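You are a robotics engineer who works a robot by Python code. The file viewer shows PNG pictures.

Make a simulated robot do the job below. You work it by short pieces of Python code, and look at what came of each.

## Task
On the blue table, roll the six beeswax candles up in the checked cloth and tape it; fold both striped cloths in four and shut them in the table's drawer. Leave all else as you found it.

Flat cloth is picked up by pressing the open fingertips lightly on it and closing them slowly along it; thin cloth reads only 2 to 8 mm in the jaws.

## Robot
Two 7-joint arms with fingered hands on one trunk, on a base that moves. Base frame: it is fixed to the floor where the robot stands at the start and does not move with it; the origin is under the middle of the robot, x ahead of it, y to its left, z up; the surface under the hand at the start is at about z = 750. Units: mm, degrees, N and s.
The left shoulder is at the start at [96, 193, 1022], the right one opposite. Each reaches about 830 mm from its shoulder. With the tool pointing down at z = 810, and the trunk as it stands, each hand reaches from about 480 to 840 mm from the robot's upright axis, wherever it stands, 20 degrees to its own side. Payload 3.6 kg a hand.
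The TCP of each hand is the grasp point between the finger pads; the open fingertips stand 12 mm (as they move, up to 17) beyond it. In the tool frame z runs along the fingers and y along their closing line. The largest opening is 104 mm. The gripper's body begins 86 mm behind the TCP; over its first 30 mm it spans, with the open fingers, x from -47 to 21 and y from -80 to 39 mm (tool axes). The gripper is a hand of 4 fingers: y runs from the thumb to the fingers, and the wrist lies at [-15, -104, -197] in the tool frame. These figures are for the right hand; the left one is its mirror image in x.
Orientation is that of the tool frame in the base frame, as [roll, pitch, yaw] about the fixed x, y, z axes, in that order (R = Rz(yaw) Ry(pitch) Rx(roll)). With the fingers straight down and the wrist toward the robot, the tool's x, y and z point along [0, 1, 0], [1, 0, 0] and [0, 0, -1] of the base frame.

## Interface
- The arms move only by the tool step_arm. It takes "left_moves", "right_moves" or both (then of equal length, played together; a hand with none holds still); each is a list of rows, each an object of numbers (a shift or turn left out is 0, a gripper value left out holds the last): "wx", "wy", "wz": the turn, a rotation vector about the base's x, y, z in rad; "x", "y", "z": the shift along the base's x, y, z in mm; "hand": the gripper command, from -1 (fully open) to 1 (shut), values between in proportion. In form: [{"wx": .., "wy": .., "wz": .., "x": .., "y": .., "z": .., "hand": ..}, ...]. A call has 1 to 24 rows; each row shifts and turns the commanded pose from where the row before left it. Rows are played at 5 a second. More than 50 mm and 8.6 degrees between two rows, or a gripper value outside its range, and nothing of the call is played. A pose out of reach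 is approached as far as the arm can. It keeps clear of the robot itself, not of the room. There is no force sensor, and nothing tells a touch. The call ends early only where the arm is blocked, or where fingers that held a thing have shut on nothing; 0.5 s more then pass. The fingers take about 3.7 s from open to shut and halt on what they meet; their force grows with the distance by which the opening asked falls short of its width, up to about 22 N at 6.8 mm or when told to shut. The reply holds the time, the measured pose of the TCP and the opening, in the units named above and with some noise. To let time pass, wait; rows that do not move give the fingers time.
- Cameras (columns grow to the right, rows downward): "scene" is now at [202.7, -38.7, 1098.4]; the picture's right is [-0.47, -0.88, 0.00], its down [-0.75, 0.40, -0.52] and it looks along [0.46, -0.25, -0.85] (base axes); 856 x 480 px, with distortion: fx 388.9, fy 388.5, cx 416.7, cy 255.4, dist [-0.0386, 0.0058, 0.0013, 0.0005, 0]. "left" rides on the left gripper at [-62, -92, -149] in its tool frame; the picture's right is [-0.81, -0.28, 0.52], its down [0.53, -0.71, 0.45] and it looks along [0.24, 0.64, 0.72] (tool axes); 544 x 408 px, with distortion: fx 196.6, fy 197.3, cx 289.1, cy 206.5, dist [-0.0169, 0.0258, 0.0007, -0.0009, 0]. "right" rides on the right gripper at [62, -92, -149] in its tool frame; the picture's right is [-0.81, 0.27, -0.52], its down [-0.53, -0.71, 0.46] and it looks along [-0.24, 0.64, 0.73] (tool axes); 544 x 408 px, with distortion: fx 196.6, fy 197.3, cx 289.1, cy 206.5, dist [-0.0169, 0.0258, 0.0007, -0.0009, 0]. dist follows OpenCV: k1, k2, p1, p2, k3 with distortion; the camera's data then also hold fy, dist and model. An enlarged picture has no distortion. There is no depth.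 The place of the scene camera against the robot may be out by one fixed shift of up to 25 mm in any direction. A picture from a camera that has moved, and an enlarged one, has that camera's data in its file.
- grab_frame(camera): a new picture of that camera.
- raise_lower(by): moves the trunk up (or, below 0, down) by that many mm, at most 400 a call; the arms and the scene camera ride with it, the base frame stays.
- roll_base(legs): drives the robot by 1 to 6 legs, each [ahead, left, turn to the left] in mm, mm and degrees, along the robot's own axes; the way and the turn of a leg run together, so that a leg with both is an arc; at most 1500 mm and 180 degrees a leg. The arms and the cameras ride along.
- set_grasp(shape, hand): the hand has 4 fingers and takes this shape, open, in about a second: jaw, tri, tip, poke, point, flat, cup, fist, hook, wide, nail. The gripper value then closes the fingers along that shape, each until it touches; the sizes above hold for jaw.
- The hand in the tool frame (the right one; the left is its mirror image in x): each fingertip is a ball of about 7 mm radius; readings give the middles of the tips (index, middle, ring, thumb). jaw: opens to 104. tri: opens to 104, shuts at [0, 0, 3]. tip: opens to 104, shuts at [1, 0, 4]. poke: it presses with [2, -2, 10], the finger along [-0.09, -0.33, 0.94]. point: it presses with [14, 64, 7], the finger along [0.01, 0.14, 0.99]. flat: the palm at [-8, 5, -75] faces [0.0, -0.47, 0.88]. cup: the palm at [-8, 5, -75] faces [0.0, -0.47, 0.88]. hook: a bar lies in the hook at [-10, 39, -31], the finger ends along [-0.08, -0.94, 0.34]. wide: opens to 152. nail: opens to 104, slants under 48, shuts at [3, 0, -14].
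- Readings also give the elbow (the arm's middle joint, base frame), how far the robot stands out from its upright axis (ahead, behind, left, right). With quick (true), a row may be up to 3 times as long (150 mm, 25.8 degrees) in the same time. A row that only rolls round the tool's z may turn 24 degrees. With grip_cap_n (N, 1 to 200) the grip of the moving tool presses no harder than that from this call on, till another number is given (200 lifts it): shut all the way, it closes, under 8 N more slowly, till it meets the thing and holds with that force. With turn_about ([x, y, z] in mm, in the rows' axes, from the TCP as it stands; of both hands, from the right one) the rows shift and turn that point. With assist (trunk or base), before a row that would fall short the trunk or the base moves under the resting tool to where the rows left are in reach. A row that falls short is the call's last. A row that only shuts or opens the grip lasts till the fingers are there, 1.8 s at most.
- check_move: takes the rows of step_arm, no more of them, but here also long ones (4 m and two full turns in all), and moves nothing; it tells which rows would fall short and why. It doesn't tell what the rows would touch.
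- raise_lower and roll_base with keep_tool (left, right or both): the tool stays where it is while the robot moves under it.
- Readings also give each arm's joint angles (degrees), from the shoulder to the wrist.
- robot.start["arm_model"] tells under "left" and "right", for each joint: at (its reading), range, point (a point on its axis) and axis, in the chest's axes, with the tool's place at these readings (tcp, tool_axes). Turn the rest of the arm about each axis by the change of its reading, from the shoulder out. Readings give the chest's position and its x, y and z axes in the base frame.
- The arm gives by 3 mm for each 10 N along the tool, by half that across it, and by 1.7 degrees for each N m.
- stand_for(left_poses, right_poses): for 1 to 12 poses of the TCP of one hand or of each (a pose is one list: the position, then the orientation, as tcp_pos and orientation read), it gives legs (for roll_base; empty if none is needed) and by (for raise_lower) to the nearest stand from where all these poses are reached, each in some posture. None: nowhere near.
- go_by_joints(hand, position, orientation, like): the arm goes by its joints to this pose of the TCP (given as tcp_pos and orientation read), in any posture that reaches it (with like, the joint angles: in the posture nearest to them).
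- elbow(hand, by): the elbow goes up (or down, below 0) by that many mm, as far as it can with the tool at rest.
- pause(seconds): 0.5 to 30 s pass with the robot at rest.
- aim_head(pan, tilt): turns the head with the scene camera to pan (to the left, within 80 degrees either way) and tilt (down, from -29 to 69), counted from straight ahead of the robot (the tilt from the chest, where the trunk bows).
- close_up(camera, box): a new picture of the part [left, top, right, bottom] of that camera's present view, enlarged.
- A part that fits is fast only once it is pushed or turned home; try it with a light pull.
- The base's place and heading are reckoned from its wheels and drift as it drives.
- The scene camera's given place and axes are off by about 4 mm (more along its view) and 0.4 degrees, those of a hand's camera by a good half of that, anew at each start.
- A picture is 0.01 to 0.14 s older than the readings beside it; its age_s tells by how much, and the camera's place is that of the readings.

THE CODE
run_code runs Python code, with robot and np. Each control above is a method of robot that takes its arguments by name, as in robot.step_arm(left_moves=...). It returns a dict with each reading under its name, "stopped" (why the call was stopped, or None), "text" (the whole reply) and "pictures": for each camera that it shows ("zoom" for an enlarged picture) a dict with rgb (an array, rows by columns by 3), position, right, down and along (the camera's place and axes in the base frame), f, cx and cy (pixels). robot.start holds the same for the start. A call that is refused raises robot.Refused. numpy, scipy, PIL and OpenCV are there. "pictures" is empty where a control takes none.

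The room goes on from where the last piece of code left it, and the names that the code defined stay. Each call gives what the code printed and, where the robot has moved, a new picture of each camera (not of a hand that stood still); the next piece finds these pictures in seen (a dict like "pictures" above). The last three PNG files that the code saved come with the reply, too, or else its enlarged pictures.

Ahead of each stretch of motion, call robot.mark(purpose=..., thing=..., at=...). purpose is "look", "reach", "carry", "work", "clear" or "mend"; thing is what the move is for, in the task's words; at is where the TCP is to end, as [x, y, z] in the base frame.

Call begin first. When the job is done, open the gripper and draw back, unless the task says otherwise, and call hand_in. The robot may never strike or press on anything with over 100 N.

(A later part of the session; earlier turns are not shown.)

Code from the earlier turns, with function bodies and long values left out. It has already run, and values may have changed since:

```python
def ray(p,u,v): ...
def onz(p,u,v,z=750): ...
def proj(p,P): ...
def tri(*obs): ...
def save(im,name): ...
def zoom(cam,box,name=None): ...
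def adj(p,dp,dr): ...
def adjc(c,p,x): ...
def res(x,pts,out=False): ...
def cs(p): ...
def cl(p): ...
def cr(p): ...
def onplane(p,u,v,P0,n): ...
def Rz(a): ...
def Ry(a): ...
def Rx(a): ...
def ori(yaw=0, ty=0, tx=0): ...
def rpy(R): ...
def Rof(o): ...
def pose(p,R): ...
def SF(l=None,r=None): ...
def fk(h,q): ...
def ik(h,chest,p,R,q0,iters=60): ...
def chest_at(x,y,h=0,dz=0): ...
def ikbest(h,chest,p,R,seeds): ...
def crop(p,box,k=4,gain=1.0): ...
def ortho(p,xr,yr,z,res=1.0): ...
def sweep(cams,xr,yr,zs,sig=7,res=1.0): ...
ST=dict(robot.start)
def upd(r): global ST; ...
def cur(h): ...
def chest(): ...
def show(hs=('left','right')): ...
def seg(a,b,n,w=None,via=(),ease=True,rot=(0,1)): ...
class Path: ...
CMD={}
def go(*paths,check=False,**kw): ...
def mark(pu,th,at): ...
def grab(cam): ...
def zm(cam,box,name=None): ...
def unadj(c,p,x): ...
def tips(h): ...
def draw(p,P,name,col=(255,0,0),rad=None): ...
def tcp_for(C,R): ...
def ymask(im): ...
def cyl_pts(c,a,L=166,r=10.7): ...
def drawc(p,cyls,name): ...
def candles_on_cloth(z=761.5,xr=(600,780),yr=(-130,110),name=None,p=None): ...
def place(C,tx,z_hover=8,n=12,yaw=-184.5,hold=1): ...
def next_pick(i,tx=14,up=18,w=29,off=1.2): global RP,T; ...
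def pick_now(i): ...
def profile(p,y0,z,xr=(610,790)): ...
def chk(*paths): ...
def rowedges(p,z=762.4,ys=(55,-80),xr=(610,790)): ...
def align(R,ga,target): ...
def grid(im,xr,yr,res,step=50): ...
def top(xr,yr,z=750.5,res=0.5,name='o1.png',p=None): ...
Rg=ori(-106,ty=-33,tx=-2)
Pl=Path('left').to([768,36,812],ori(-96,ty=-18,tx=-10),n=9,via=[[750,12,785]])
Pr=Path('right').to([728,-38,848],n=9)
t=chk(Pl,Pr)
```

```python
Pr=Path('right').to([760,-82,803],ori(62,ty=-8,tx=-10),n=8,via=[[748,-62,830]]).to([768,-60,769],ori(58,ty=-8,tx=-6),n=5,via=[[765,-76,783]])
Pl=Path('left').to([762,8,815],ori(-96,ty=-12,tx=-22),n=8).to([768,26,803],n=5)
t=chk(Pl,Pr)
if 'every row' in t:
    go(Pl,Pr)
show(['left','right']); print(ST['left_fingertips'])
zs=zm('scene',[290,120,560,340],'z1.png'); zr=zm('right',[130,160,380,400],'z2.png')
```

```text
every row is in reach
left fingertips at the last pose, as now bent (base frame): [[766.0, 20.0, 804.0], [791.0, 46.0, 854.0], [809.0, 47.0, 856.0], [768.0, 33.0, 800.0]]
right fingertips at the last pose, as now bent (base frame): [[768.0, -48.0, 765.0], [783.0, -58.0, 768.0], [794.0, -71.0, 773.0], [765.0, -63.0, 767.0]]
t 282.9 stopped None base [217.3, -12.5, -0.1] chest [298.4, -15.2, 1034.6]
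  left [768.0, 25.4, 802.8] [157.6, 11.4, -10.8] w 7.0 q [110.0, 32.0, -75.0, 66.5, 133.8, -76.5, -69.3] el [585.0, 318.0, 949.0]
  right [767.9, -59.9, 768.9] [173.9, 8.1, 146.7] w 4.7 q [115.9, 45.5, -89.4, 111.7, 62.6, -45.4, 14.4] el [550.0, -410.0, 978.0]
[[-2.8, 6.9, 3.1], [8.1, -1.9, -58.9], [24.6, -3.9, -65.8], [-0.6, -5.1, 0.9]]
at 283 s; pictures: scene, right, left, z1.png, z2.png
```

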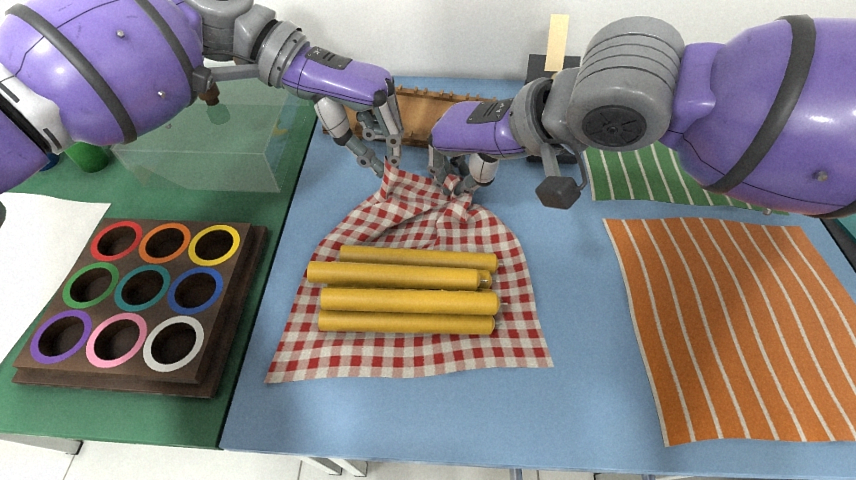

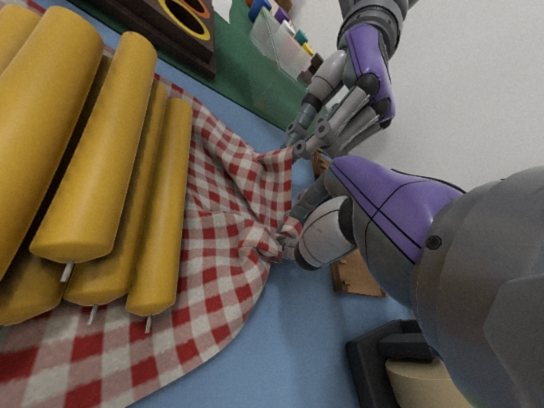

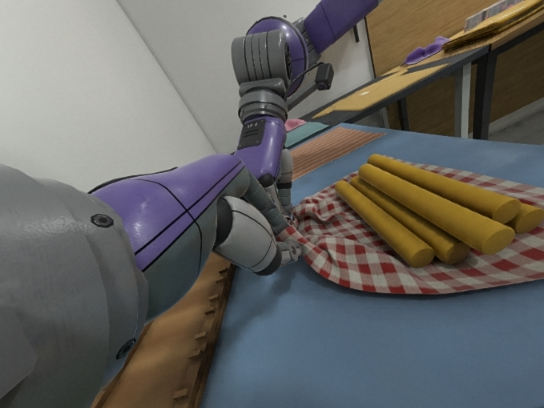

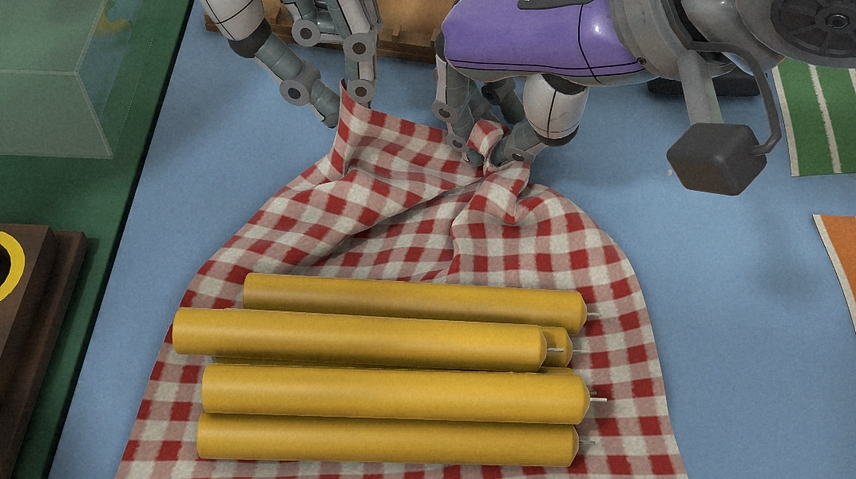

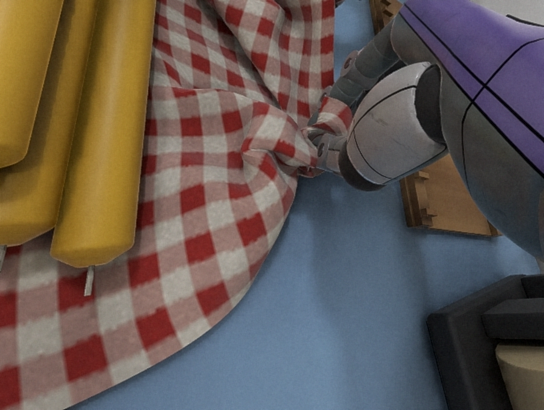

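```python
zl=zm('left',[250,150,370,270],'z1.png'); zr=zm('right',[240,190,350,300],'z2.png'); zl2=zm('left',[380,170,544,290],'z3.png')
```

```text
at 283 s; pictures: z1.png, z2.png, z3.png
```

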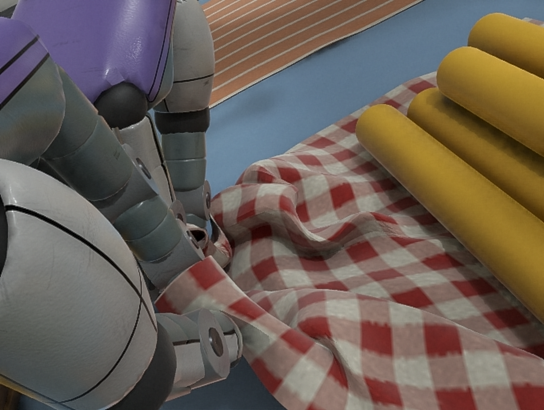

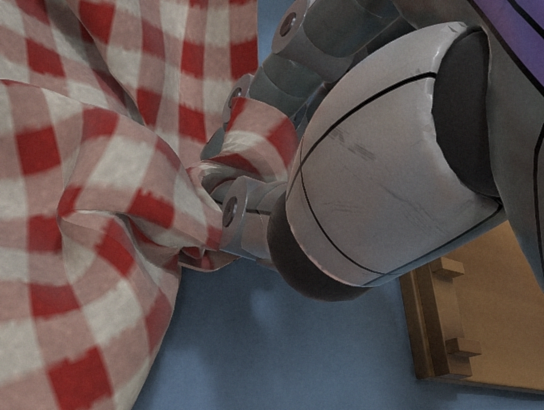

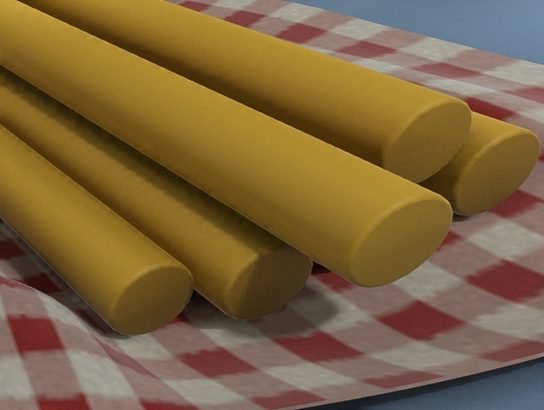

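```python
for k,(u,v,z,us,vs) in {'b4':(155,298,762.5,246,291),'b3':(272,280,762.5,None,None),'t2':(405,240,781,176,331),'t1':(432,143,781,205,386),'b1':(497,170,762.5,200,437)}.items():
    print(k,onz(zl2,u,v,z).round(1), tri((zl2,u,v),(zs,us,vs)) if us else '')
for k,(u,v,z) in {'b4':(586,314,762.5),'b3':(572,351,762.5),'t2':(547,350,781),'t1':(590,399,781),'b1':(579,443,762.5)}.items(): print(k,onz(zs,u,v,z).round(1))
pt=top((490,850),(-170,160),z=751.8,res=0.45,name='o1.png')
```

```text
b4 [675.8  70.9 762.5] (array([675.7,  71.8, 763. ]), [0.6, 0.6])
b3 [654.5  80.3 762.5] 
t2 [643.6  96.7 781. ] (array([641.8,  97.2, 779.8]), [1.4, 1.4])
t1 [617.4  82.  781. ] (array([613.8,  80.7, 777.9]), [0.9, 0.9])
b1 [599.4  82.6 762.5] (array([597. ,  83.2, 761. ]), [1.7, 1.7])
b4 [662.6 -98.1 762.5]
b3 [641.2 -88.9 762.5]
t2 [630.9 -73.3 781. ]
t1 [605.9 -90.  781. ]
b1 [593.2 -86.9 762.5]
at 283 s; pictures: o1.png
```

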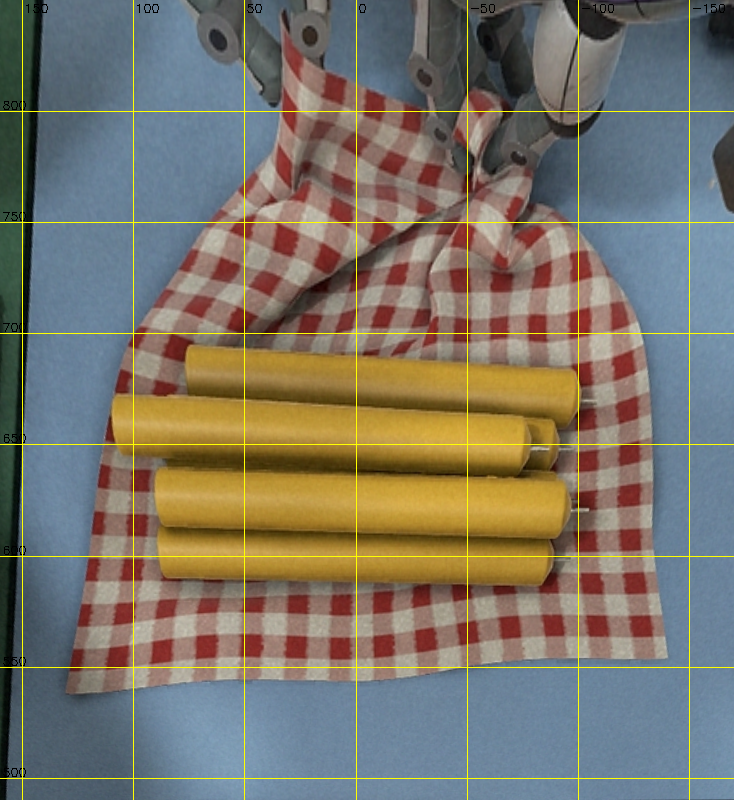

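```python
Pr=Path('right').to([762,-42,818],ori(70,ty=-8,tx=-6),n=7,via=[[765,-52,792]])
Pl=Path('left').to([768,44,818],ori(-96,ty=-12,tx=-22),n=7)
t=chk(Pl,Pr)
if 'every row' in t:
    go(Pl,Pr)
show(['left','right']); print(ST['left_fingertips'])
zs=zm('scene',[290,120,560,340],'z1.png'); zr=zm('right',[200,170,370,340],'z2.png'); zl=zm('left',[240,140,390,290],'z3.png')
```

```text
every row is in reach
left fingertips at the last pose, as now bent (base frame): [[765.0, 37.0, 819.0], [791.0, 65.0, 870.0], [809.0, 66.0, 871.0], [768.0, 50.0, 816.0]]
right fingertips at the last pose, as now bent (base frame): [[761.0, -30.0, 814.0], [776.0, -38.0, 817.0], [790.0, -47.0, 822.0], [761.0, -46.0, 816.0]]
t 284.7 stopped None base [217.3, -12.5, -0.1] chest [298.4, -15.3, 1034.5]
  left [768.2, 44.5, 818.5] [157.7, 11.0, -10.4] w 6.6 q [111.8, 34.7, -75.4, 67.7, 135.4, -77.9, -69.2] el [580.0, 331.0, 959.0]
  right [761.5, -42.2, 817.8] [174.0, 7.9, 159.2] w 5.1 q [122.5, 43.8, -88.1, 108.8, 82.8, -46.6, -5.9] el [559.0, -403.0, 1005.0]
[[-2.8, 6.9, 3.1], [8.1, -1.9, -58.9], [24.6, -3.9, -65.8], [-0.6, -5.1, 0.9]]
at 285 s; pictures: scene, right, left, z1.png, z2.png, z3.png
```

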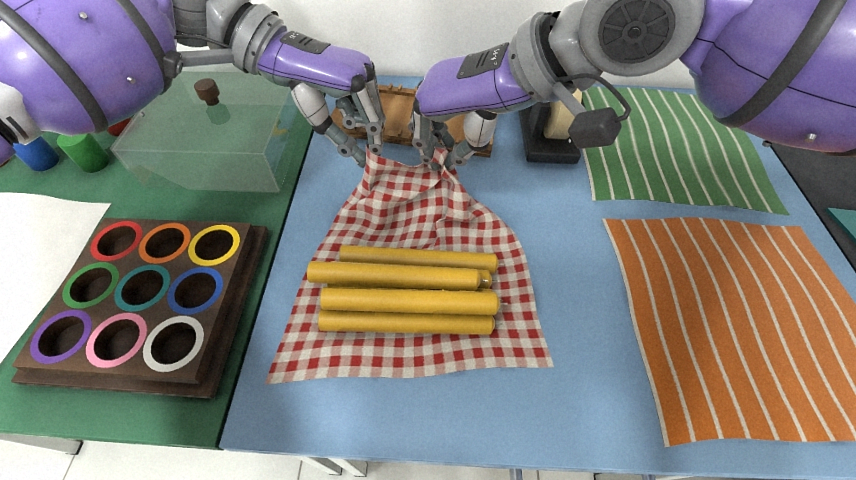

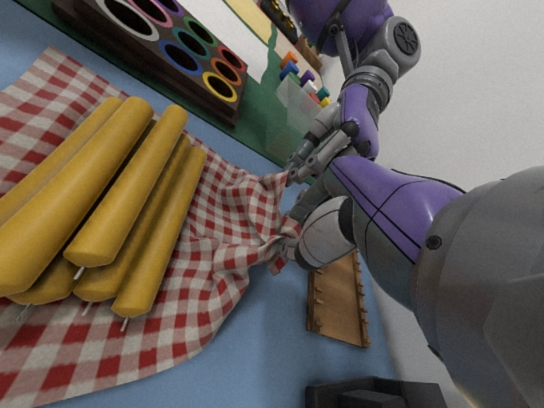

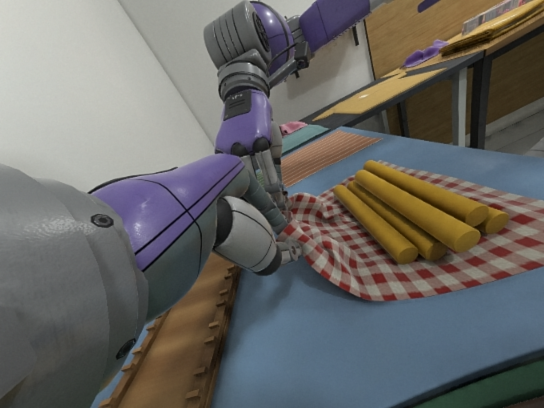

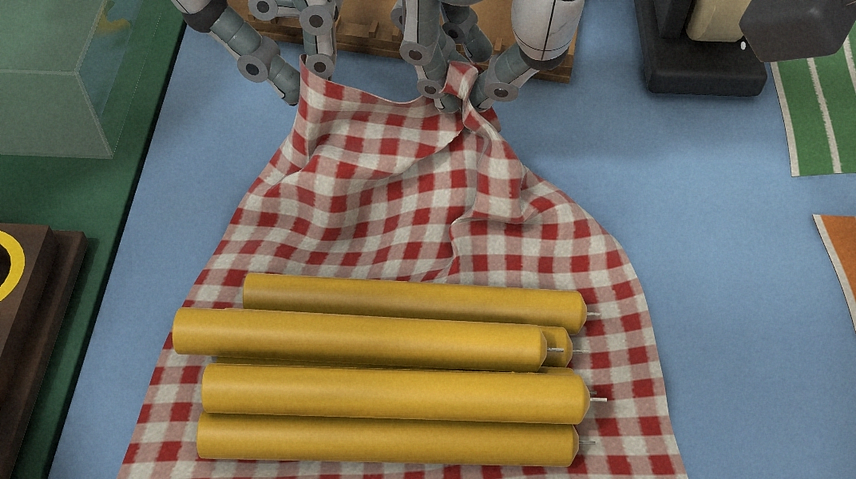

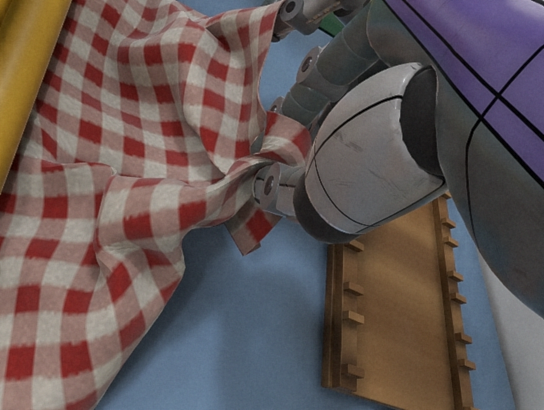

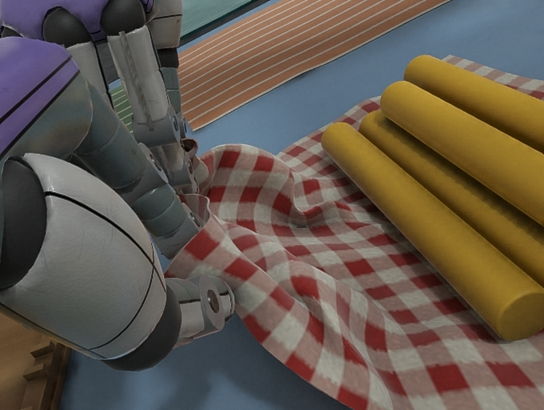

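```python
print([onz(zr,243,255,z).round(0) for z in (752,765,780)])
Pr=Path('right').to([742,-12,769],ori(75,ty=-10,tx=-14),n=8,via=[[762,-42,803],[755,-30,785]])
Pl=Path('left').to([756,62,806],ori(-96,ty=-10,tx=-26),n=8)
t=chk(Pl,Pr)
if 'every row' in t:
    go(Pl,Pr)
show(['left','right']); print(ST['left_fingertips'])
zs=zm('scene',[290,120,560,340],'z1.png'); zr=zm('right',[200,190,370,360],'z2.png')
```

```text
[array([794., -53., 752.]), array([784., -57., 765.]), array([773., -62., 780.])]
every row is in reach
left fingertips at the last pose, as now bent (base frame): [[753.0, 55.0, 807.0], [777.0, 87.0, 856.0], [795.0, 88.0, 858.0], [756.0, 67.0, 803.0]]
right fingertips at the last pose, as now bent (base frame): [[740.0, 0.0, 767.0], [756.0, -7.0, 770.0], [770.0, -15.0, 775.0], [742.0, -15.0, 767.0]]
t 286.8 stopped None base [217.3, -12.5, -0.1] chest [298.6, -15.3, 1033.7]
  left [756.4, 62.4, 806.1] [153.6, 9.2, -10.0] w 6.6 q [107.1, 39.8, -72.8, 72.3, 137.4, -75.7, -73.1] el [560.0, 356.0, 943.0]
  right [742.2, -12.0, 769.1] [165.7, 9.7, 162.6] w 5.1 q [113.8, 44.5, -90.3, 111.9, 73.6, -32.9, -6.9] el [551.0, -406.0, 967.0]
[[-2.8, 6.9, 3.1], [8.1, -1.9, -58.9], [24.6, -3.9, -65.8], [-0.6, -5.1, 0.9]]
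at 287 s; pictures: scene, right, left, z1.png, z2.png
```

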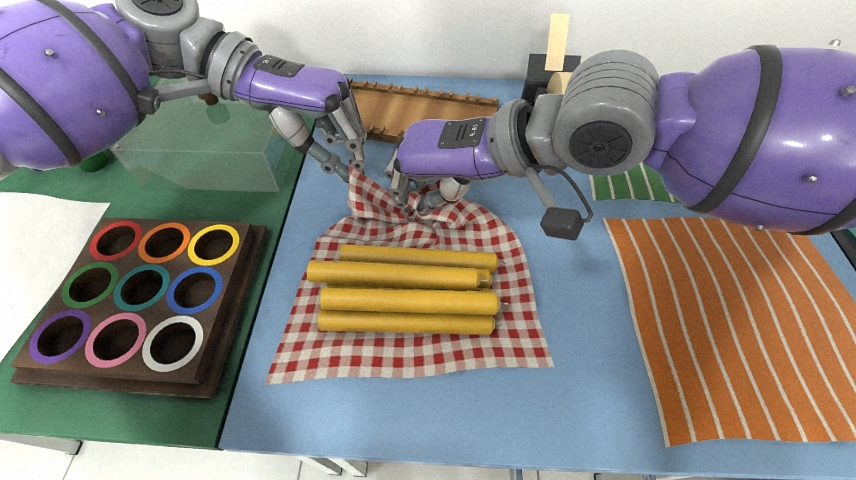

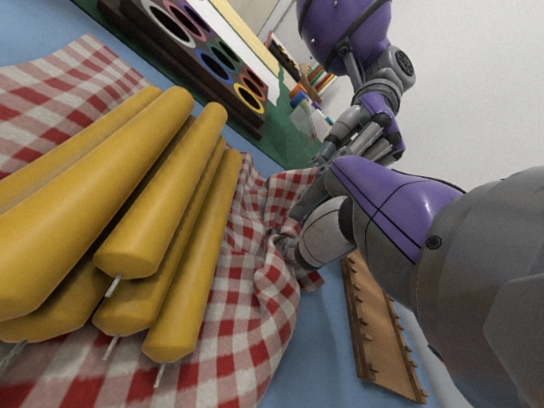

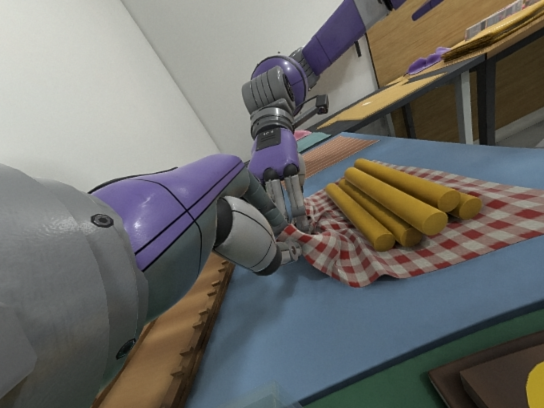

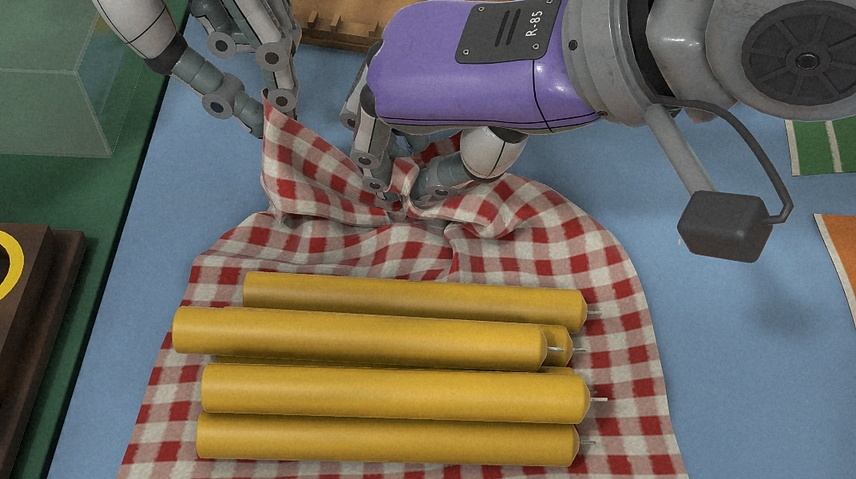

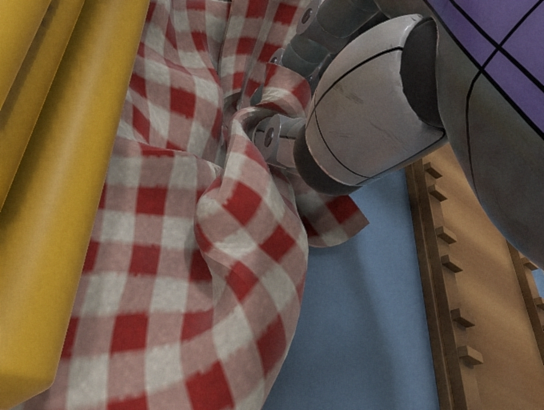

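```python
Pr=Path('right').hold(1,w=14).hold(1,w=22).hold(1,w=30).hold(1,w=36).hold(1).to([748,-22,805],n=4).to([812,-75,815],ori(80,ty=-10,tx=-8),n=7,w=48)
Pl=Path('left').hold(8).to([780,95,800],ori(-96,ty=-8,tx=-18),n=8)
t=chk(Pl,Pr)
if 'every row' in t:
    mark('clear','checked cloth',[812,-75,815])
    go(Pl,Pr)
show(['left','right']); print(ST['left_fingertips'])
zs=zm('scene',[290,120,560,340],'z1.png'); zr=zm('right',[130,150,330,350],'z2.png'); zl=zm('left',[240,140,390,290],'z3.png')
```

```text
every row is in reach
left fingertips at the last pose, as now bent (base frame): [[777.0, 88.0, 799.0], [798.0, 113.0, 854.0], [816.0, 114.0, 857.0], [780.0, 100.0, 797.0]]
right fingertips at the last pose, as now bent (base frame): [[809.0, -64.0, 811.0], [825.0, -69.0, 815.0], [840.0, -75.0, 820.0], [812.0, -79.0, 813.0]]
t 291.7 stopped None base [217.4, -12.4, -0.1] chest [298.5, -15.2, 1034.2]
  left [779.6, 95.3, 799.8] [161.7, 7.4, -8.8] w 6.6 q [110.8, 38.7, -74.4, 66.5, 131.5, -80.0, -74.1] el [568.0, 350.0, 958.0]
  right [811.8, -75.0, 815.4] [171.9, 9.6, 168.7] w 46.4 q [119.4, 43.0, -84.1, 92.5, 104.0, -48.6, -40.9] el [561.0, -400.0, 993.0]
[[-2.8, 6.9, 3.1], [8.1, -1.9, -58.9], [24.6, -3.9, -65.8], [-0.6, -5.1, 0.9]]
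at 292 s; pictures: scene, right, left, z1.png, z2.png, z3.png
```

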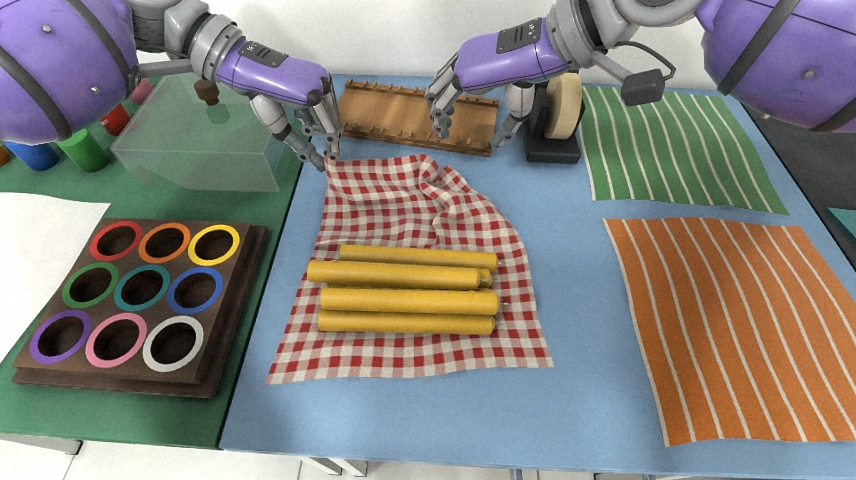

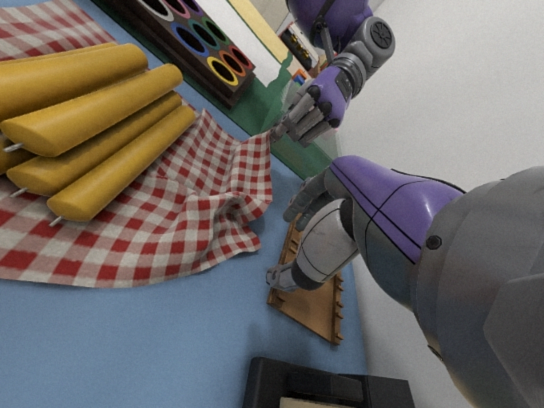

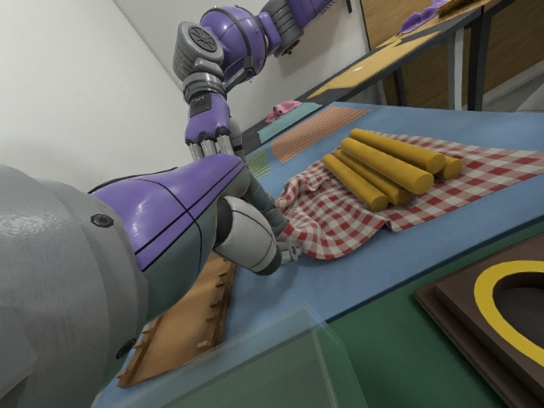

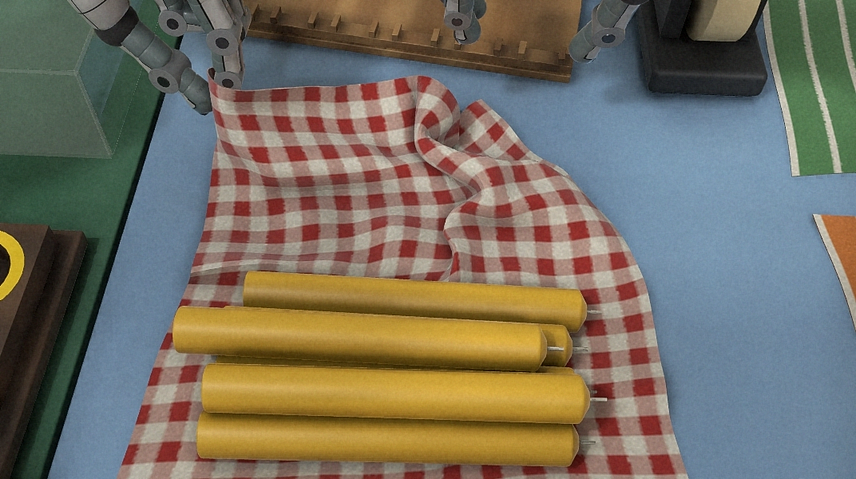

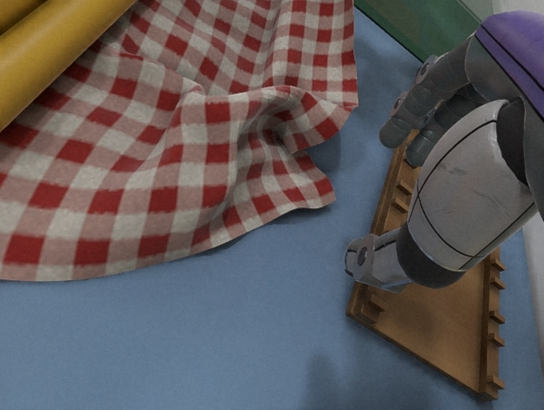

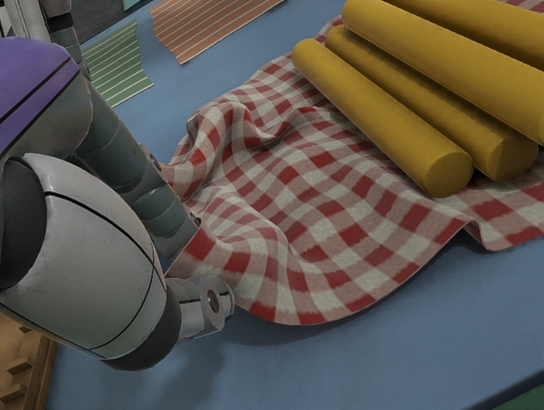

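```python
zs=zm('scene',[405,145,525,225],'z1.png'); zr=zm('right',[185,175,285,285],'z2.png')
pt=top((660,880),(-160,140),z=751.8,res=0.35,name='o1.png')
```

```text
at 292 s; pictures: z1.png, z2.png, o1.png
```

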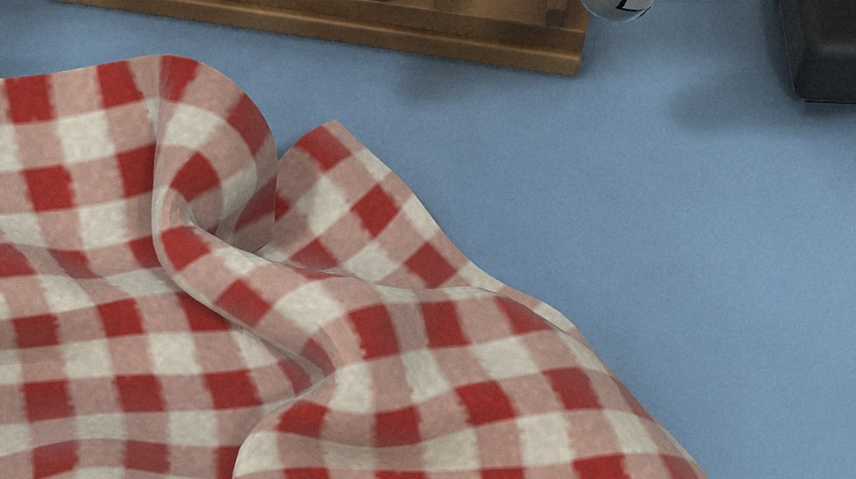

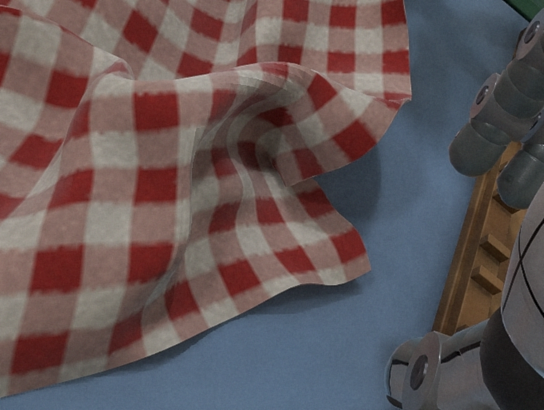

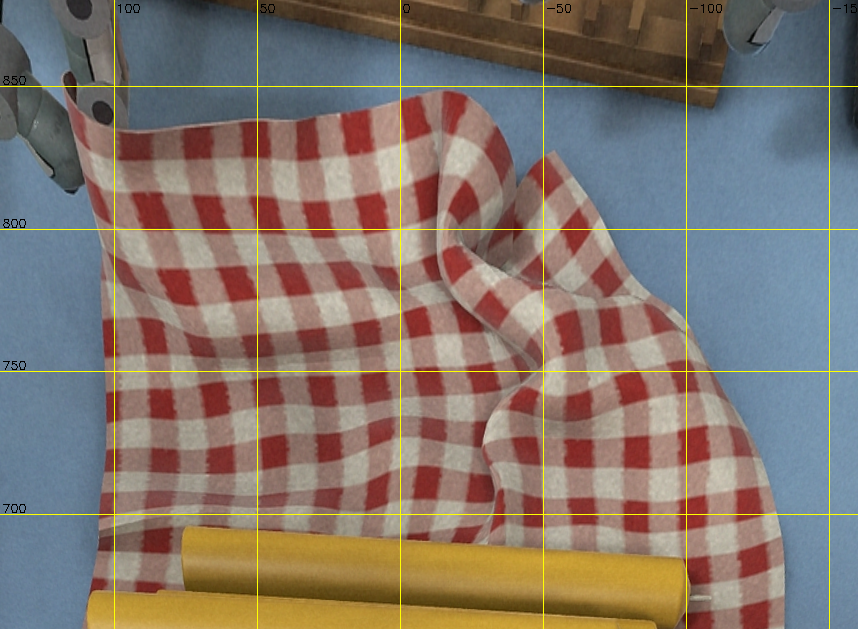

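```python
for n,a,b in [('corner',(336,120),(370,270)),('r1',(321,149),(348,245)),('r2',(377,211),(295,260)),('r3',(435,266),(240,278)),('r far edge',(281,210),(315,203)),('r in',(318,258),(268,210)),('pleat',(247,125),(357,140))]:
    print(n,tri((zs,*a),(zr,*b)))
```

```text
corner (array([820.4, -53.6, 757.7]), [0.3, 0.3])
r1 (array([809.8, -49.7, 759.1]), [0.2, 0.2])
r2 (array([794.1, -61.2, 756.5]), [0.1, 0.1])
r3 (array([779.7, -72.7, 754.9]), [0.3, 0.3])
r far edge (array([795.3, -40.3, 756.6]), [0.9, 0.9])
r in (array([782.4, -48.1, 754.3]), [0.2, 0.2])
pleat (array([791.1, -31.9, 783.9]), [0.3, 0.3])
at 292 s; pictures: none, as the robot has not moved
```

```python
Rg=ori(90,ty=18,tx=-1)
Pr=Path('right').to([820,-54,770],Rg,n=10,w=44).to([799,-54,761.2],n=4,w=44)
t=chk(Pr)
if 'every row' in t:
    mark('reach','checked cloth',[799,-54,761])
    upd(robot.set_grasp(shape='tip',hand='right'))
    Pr=Path('right').to([820,-54,770],Rg,n=11,w=44).to([799,-54,761.2],n=4,w=44)
    go(Pr)
show(['left','right']); print(tips('right').round(1))
zs=zm('scene',[385,135,545,235],'z1.png'); zr=zm('right',[220,170,340,310],'z2.png')
```

```text
every row is in reach
right fingertips at the last pose, as now bent (base frame): [[793.0, -23.0, 759.0], [809.0, -23.0, 754.0], [826.0, -23.0, 753.0], [799.0, -86.0, 757.0]]
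t 296.4 stopped None base [217.4, -12.5, 0.0] chest [298.4, -15.2, 1034.1]
  left [779.4, 95.2, 799.9] [161.7, 7.4, -8.8] w 6.6 q [110.8, 38.7, -74.4, 66.6, 131.5, -80.0, -74.0] el [568.0, 351.0, 958.0]
  right [800.2, -54.0, 763.0] [179.4, -17.8, -179.5] w 43.7 q [116.8, 19.1, -84.7, 50.2, 122.6, -80.8, -58.6] el [615.0, -283.0, 972.0]
[[799.  -24.4 760.1]
 [822.7 -58.7 804.8]
 [840.  -61.1 807.9]
 [799.5 -84.1 760.9]]
at 296 s; pictures: scene, right, z1.png, z2.png
```

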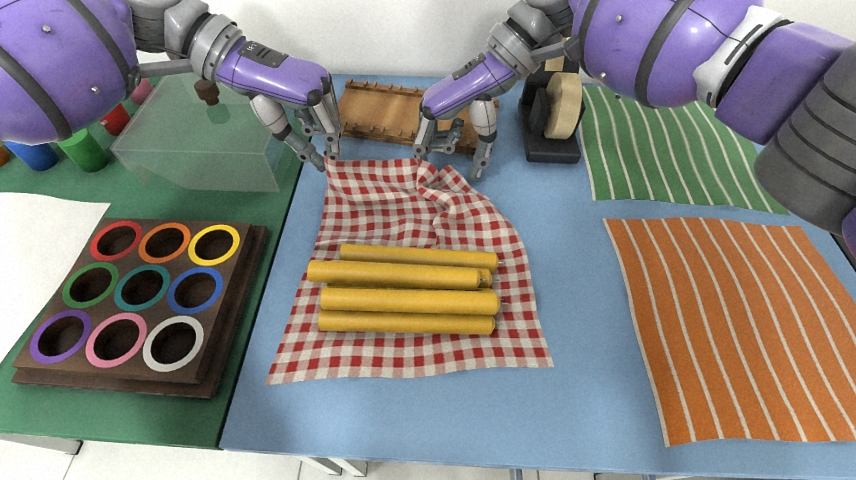

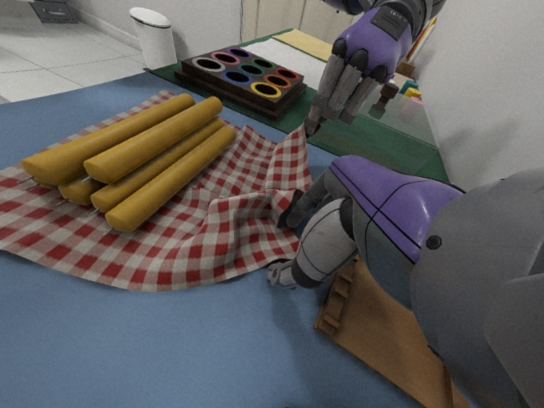

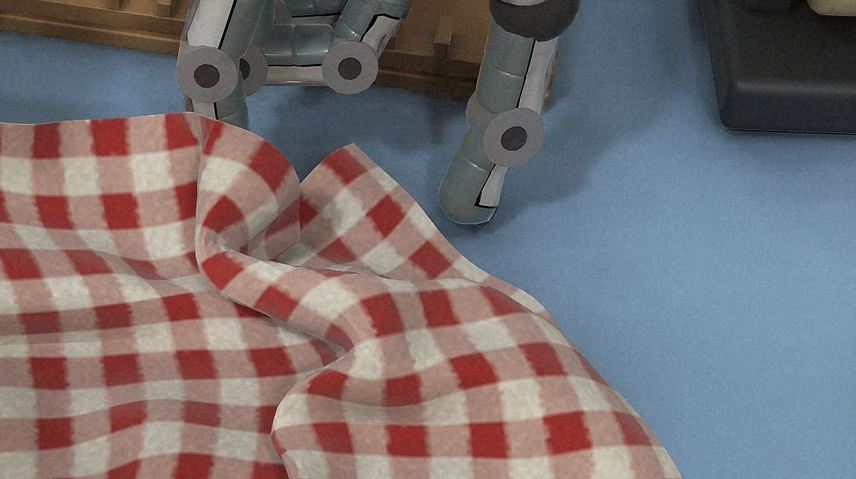

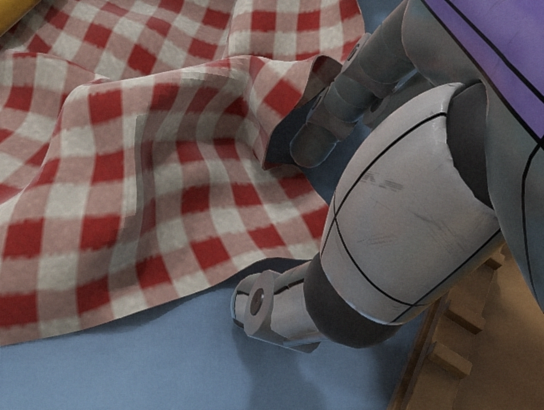

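```python
Pr=Path('right').to([797,-54,759.2],n=2,w=44).hold(1)
go(Pr); show(['right']); print(tips('right').round(1))
Pr=Path('right')
for w in (38,32,26,20,14,8,0): Pr.hold(1,w=w)
Pr.hold(2,w=0)
go(Pr,grip_cap_n=9)
show(['right']); print(tips('right').round(1)); print(ST['right_fingertips'])
zs=zm('scene',[385,135,545,235],'z1.png'); zr=zm('right',[220,170,340,310],'z2.png')
```

```text
t 297.3 stopped None base [217.4, -12.5, 0.0] chest [298.2, -15.2, 1034.2]
  right [797.9, -54.4, 761.8] [179.5, -17.6, -179.5] w 45.6 q [116.6, 19.7, -84.7, 51.5, 122.3, -80.3, -58.1] el [614.0, -286.0, 971.0]
[[796.7 -24.8 758.8]
 [820.2 -59.  803.7]
 [837.5 -61.4 806.9]
 [797.4 -84.8 760.4]]
t 300.1 stopped None base [217.4, -12.5, 0.0] chest [298.1, -15.3, 1034.1]
  right [796.8, -54.5, 760.4] [179.2, -17.8, -179.5] w 9.4 q [116.3, 19.9, -84.6, 51.7, 122.4, -80.1, -58.1] el [613.0, -287.0, 970.0]
[[794.6 -49.4 759.2]
 [822.5 -58.2 813.2]
 [840.  -59.4 815.5]
 [793.8 -64.1 759.9]]
[[1.7, 5.1, 1.9], [-8.3, -3.1, -58.2], [-24.3, -4.4, -65.7], [2.8, -9.6, 1.3]]
at 300 s; pictures: scene, right, z1.png, z2.png
```

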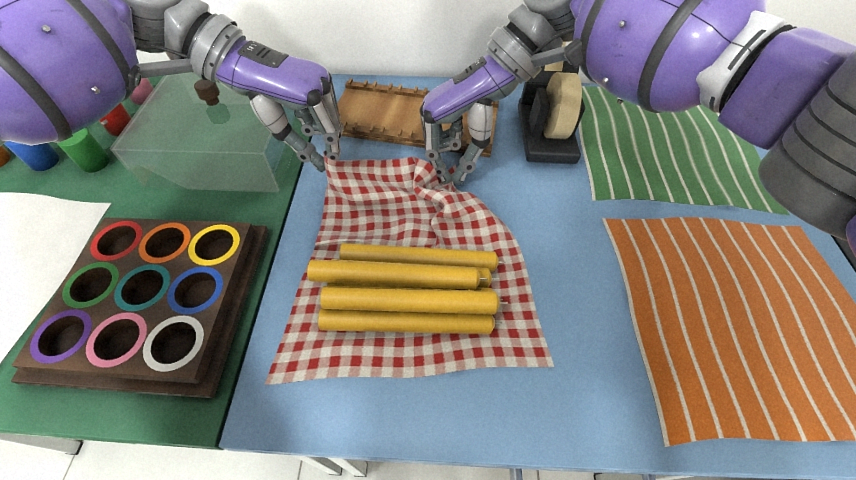

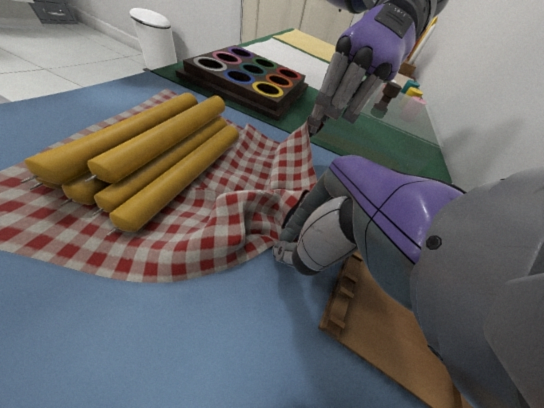

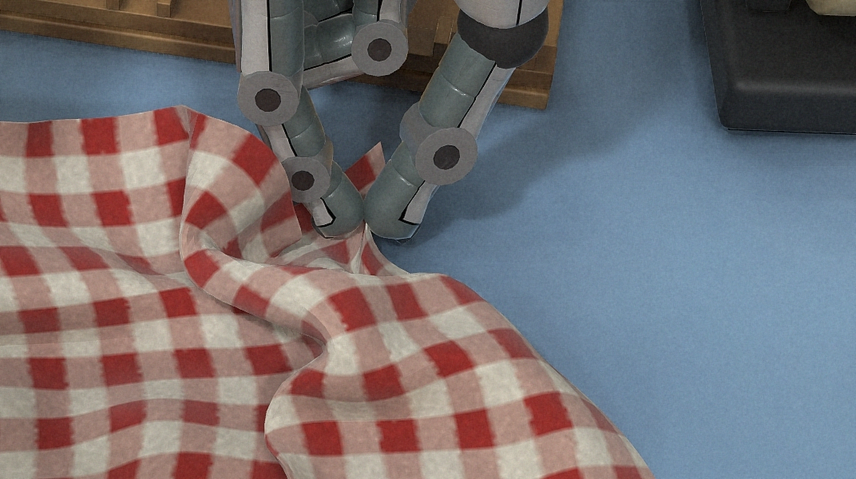

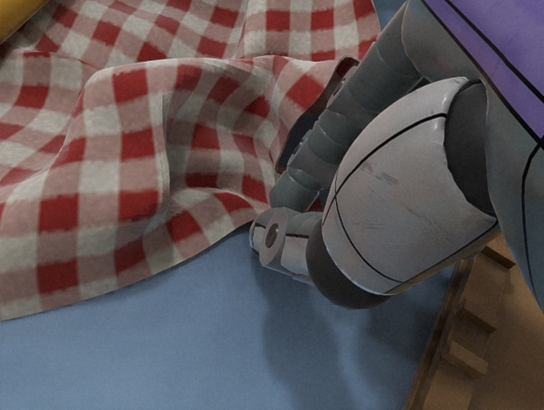

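```python
Pr=Path('right').to([778,-116,812],ori(90,ty=2,tx=-18),n=10,via=[[792,-70,785]])
Pl=Path('left').to([782,106,812],ori(-94,ty=-4,tx=-18),n=10)
t=chk(Pl,Pr)
if 'every row' in t:
    mark('work','checked cloth',[583,-122,765])
    go(Pl,Pr)
show(['left','right']); print(ST['left_fingertips'],ST['right_fingertips'])
zs=zm('scene',[285,115,565,345],'z1.png'); zr=zm('right',[200,170,350,320],'z2.png'); zl=zm('left',[240,170,390,320],'z3.png')
```

```text
every row is in reach
left fingertips at the last pose, as now bent (base frame): [[780.0, 98.0, 811.0], [796.0, 125.0, 866.0], [814.0, 127.0, 870.0], [782.0, 111.0, 809.0]]
right fingertips at the last pose, as now bent (base frame): [[776.0, -110.0, 808.0], [788.0, -136.0, 863.0], [805.0, -140.0, 869.0], [775.0, -124.0, 805.0]]
STOPPED stopped in row 10 (right hand): the held thing left the tool; the commanded pose is now the measured one t: 302.7
left_tcp_pos: [782.2, 106.1, 811.8]
left_orientation: [162.3, 3.8, -5.1]
left_width: 6.6
left_shape: tip
left_fingertips: [[-2.8, 6.9, 3.1], [8.1, -1.9, -58.9], [24.6, -3.9, -65.8], [-0.6, -5.1, 0.9]]
left_joint angles: [112.0, 43.7, -75.1, 73.1, 131.4, -74.4, -72.5]
left_elbow: [554.0, 372.0, 966.0]
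right_tcp_pos: [777.1, -115.3, 809.0]
right_orientation: [161.9, -1.8, -179.6]
right_width: 0.0
right_shape: tip
right_fingertips: [[1.9, 4.4, 3.5], [-7.7, -2.9, -48.4], [-25.3, -7.3, -56.1], [0.1, -7.1, 3.7]]
right_joint angles: [109.9, 46.0, -74.1, 81.8, 127.8, -65.1, -66.4]
right_elbow
t 302.7 stopped stopped in row 10 (right hand): the held thing left the tool; the commanded pose is now the measured one base [217.3, -12.5, 0.0] chest [298.6, -15.3, 1033.6]
  left [782.2, 106.1, 811.8] [162.3, 3.8, -5.1] w 6.6 q [112.0, 43.7, -75.1, 73.1, 131.4, -74.4, -72.5] el [554.0, 372.0, 966.0]
  right [777.1, -115.3, 809.0] [161.9, -1.8, -179.6] w 0.0 q [109.9, 46.0, -74.1, 81.8, 127.8, -65.1, -66.4] el [543.1, -413.0, 960.0]
[[-2.8, 6.9, 3.1], [8.1, -1.9, -58.9], [24.6, -3.9, -65.8], [-0.6, -5.1, 0.9]] [[1.9, 4.4, 3.5], [-7.7, -2.9, -48.4], [-25.3, -7.3, -56.1], [0.1, -7.1, 3.7]]
at 303 s; pictures: scene, right, left, z1.png, z2.png, z3.png
```

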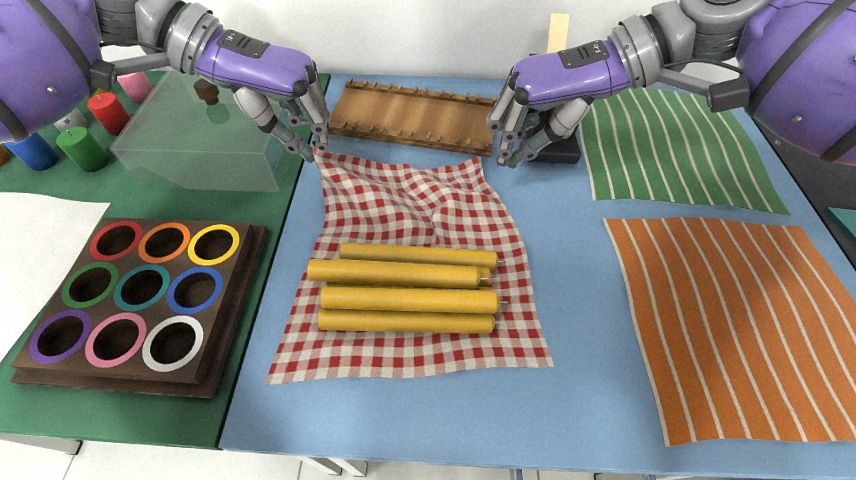

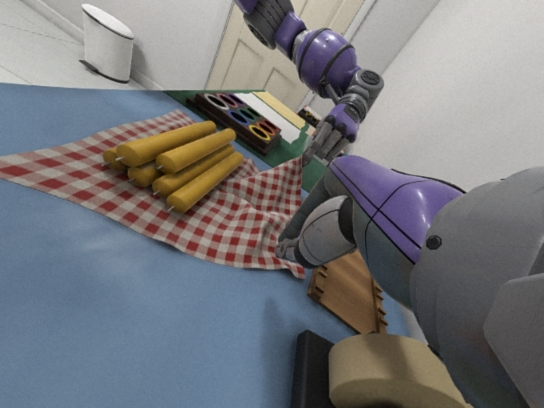

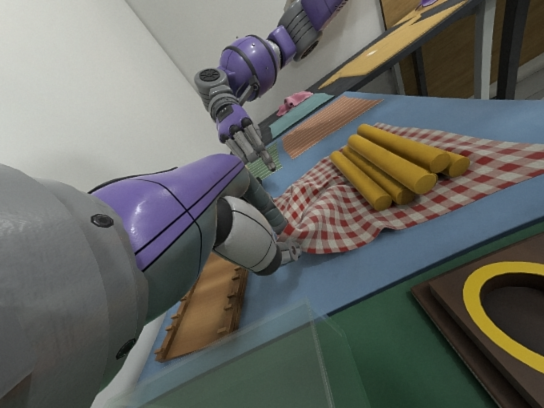

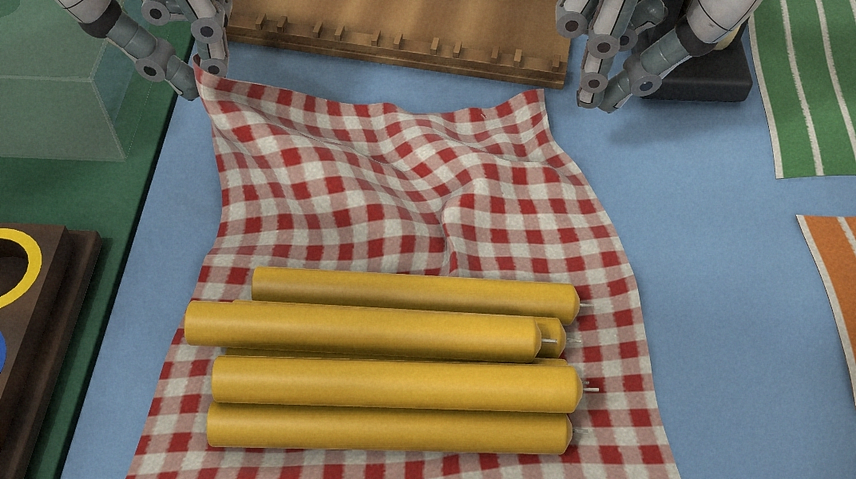

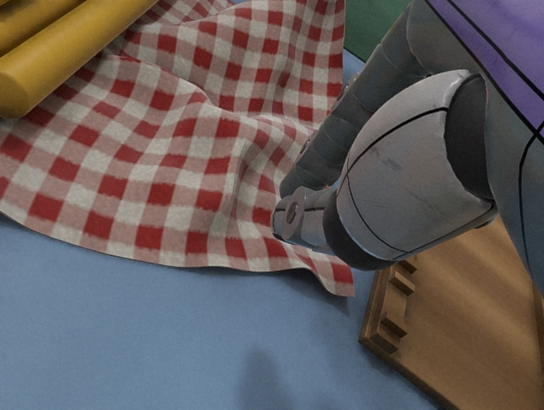

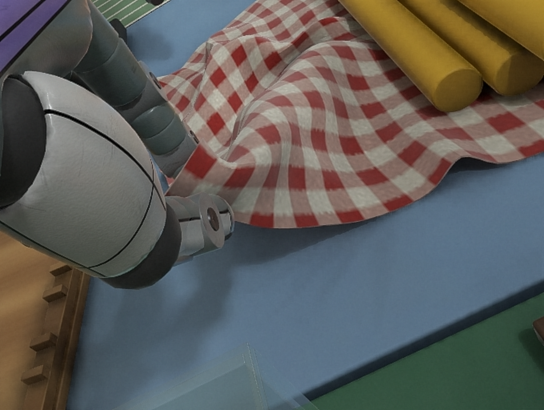

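```python
CMD['left']=cur('left'); CMD['right']=cur('right')
Pl=Path('left').to([822,100,766],ori(-94,ty=0,tx=-8),n=7).hold(1,w=12).hold(1,w=20).hold(1,w=28).hold(1).to([826,98,812],n=4)
Pl.to([634,20,835],ori(-182),n=14,w=104)
Pr=Path('right').hold(4,w=30).to([566,-88,800],ori(90,ty=-24,tx=-1),n=20,w=50,via=[[680,-135,835]])
t=chk(Pl,Pr)
t2=chk(Path('left').to([634,20,835],ori(-182),n=10).to([634,20,765],n=2).to([675,20,766],ori(-176),n=2),Path('right').to([566,-88,800],ori(90,ty=-24,tx=-1),n=10).to([566,-88,760],n=2))
```

```text
right hand would fall short: row 20, 21, 22, 23, 24 (row 20: joint 4 at its end (1 is at the shoulder); short by 7.0 mm and 1.0 degrees; the last pose is in reach with the trunk moved by 100.0 mm; with assist the robot looks for a place from which the rows are in reach)
left fingertips at the last pose, as now bent (base frame): [[627.0, 22.0, 832.0], [636.0, 12.0, 894.0], [637.0, -5.0, 900.0], [640.0, 21.0, 834.0]]
right fingertips at the last pose, as now bent (base frame): [[566.0, -84.0, 796.0], [554.0, -93.0, 847.0], [566.0, -96.0, 861.0], [567.0, -95.0, 797.0]]
right hand would fall short: row 8, 9, 10, 11, 12, 13, 14 (row 8: joint 4 at its end (1 is at the shoulder); short by 5.0 mm and 1.0 degrees; the last pose is in reach with the trunk moved by 100.0 mm; with assist the robot looks for a place from which the rows are in reach)
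left fingertips at the last pose, as now bent (base frame): [[668.0, 21.0, 763.0], [678.0, 12.0, 825.0], [681.0, -5.0, 831.0], [681.0, 21.0, 765.0]]
right fingertips at the last pose, as now bent (base frame): [[566.0, -84.0, 755.0], [554.0, -93.0, 807.0], [566.0, -96.0, 821.0], [567.0, -95.0, 757.0]]
at 303 s; pictures: scene
```

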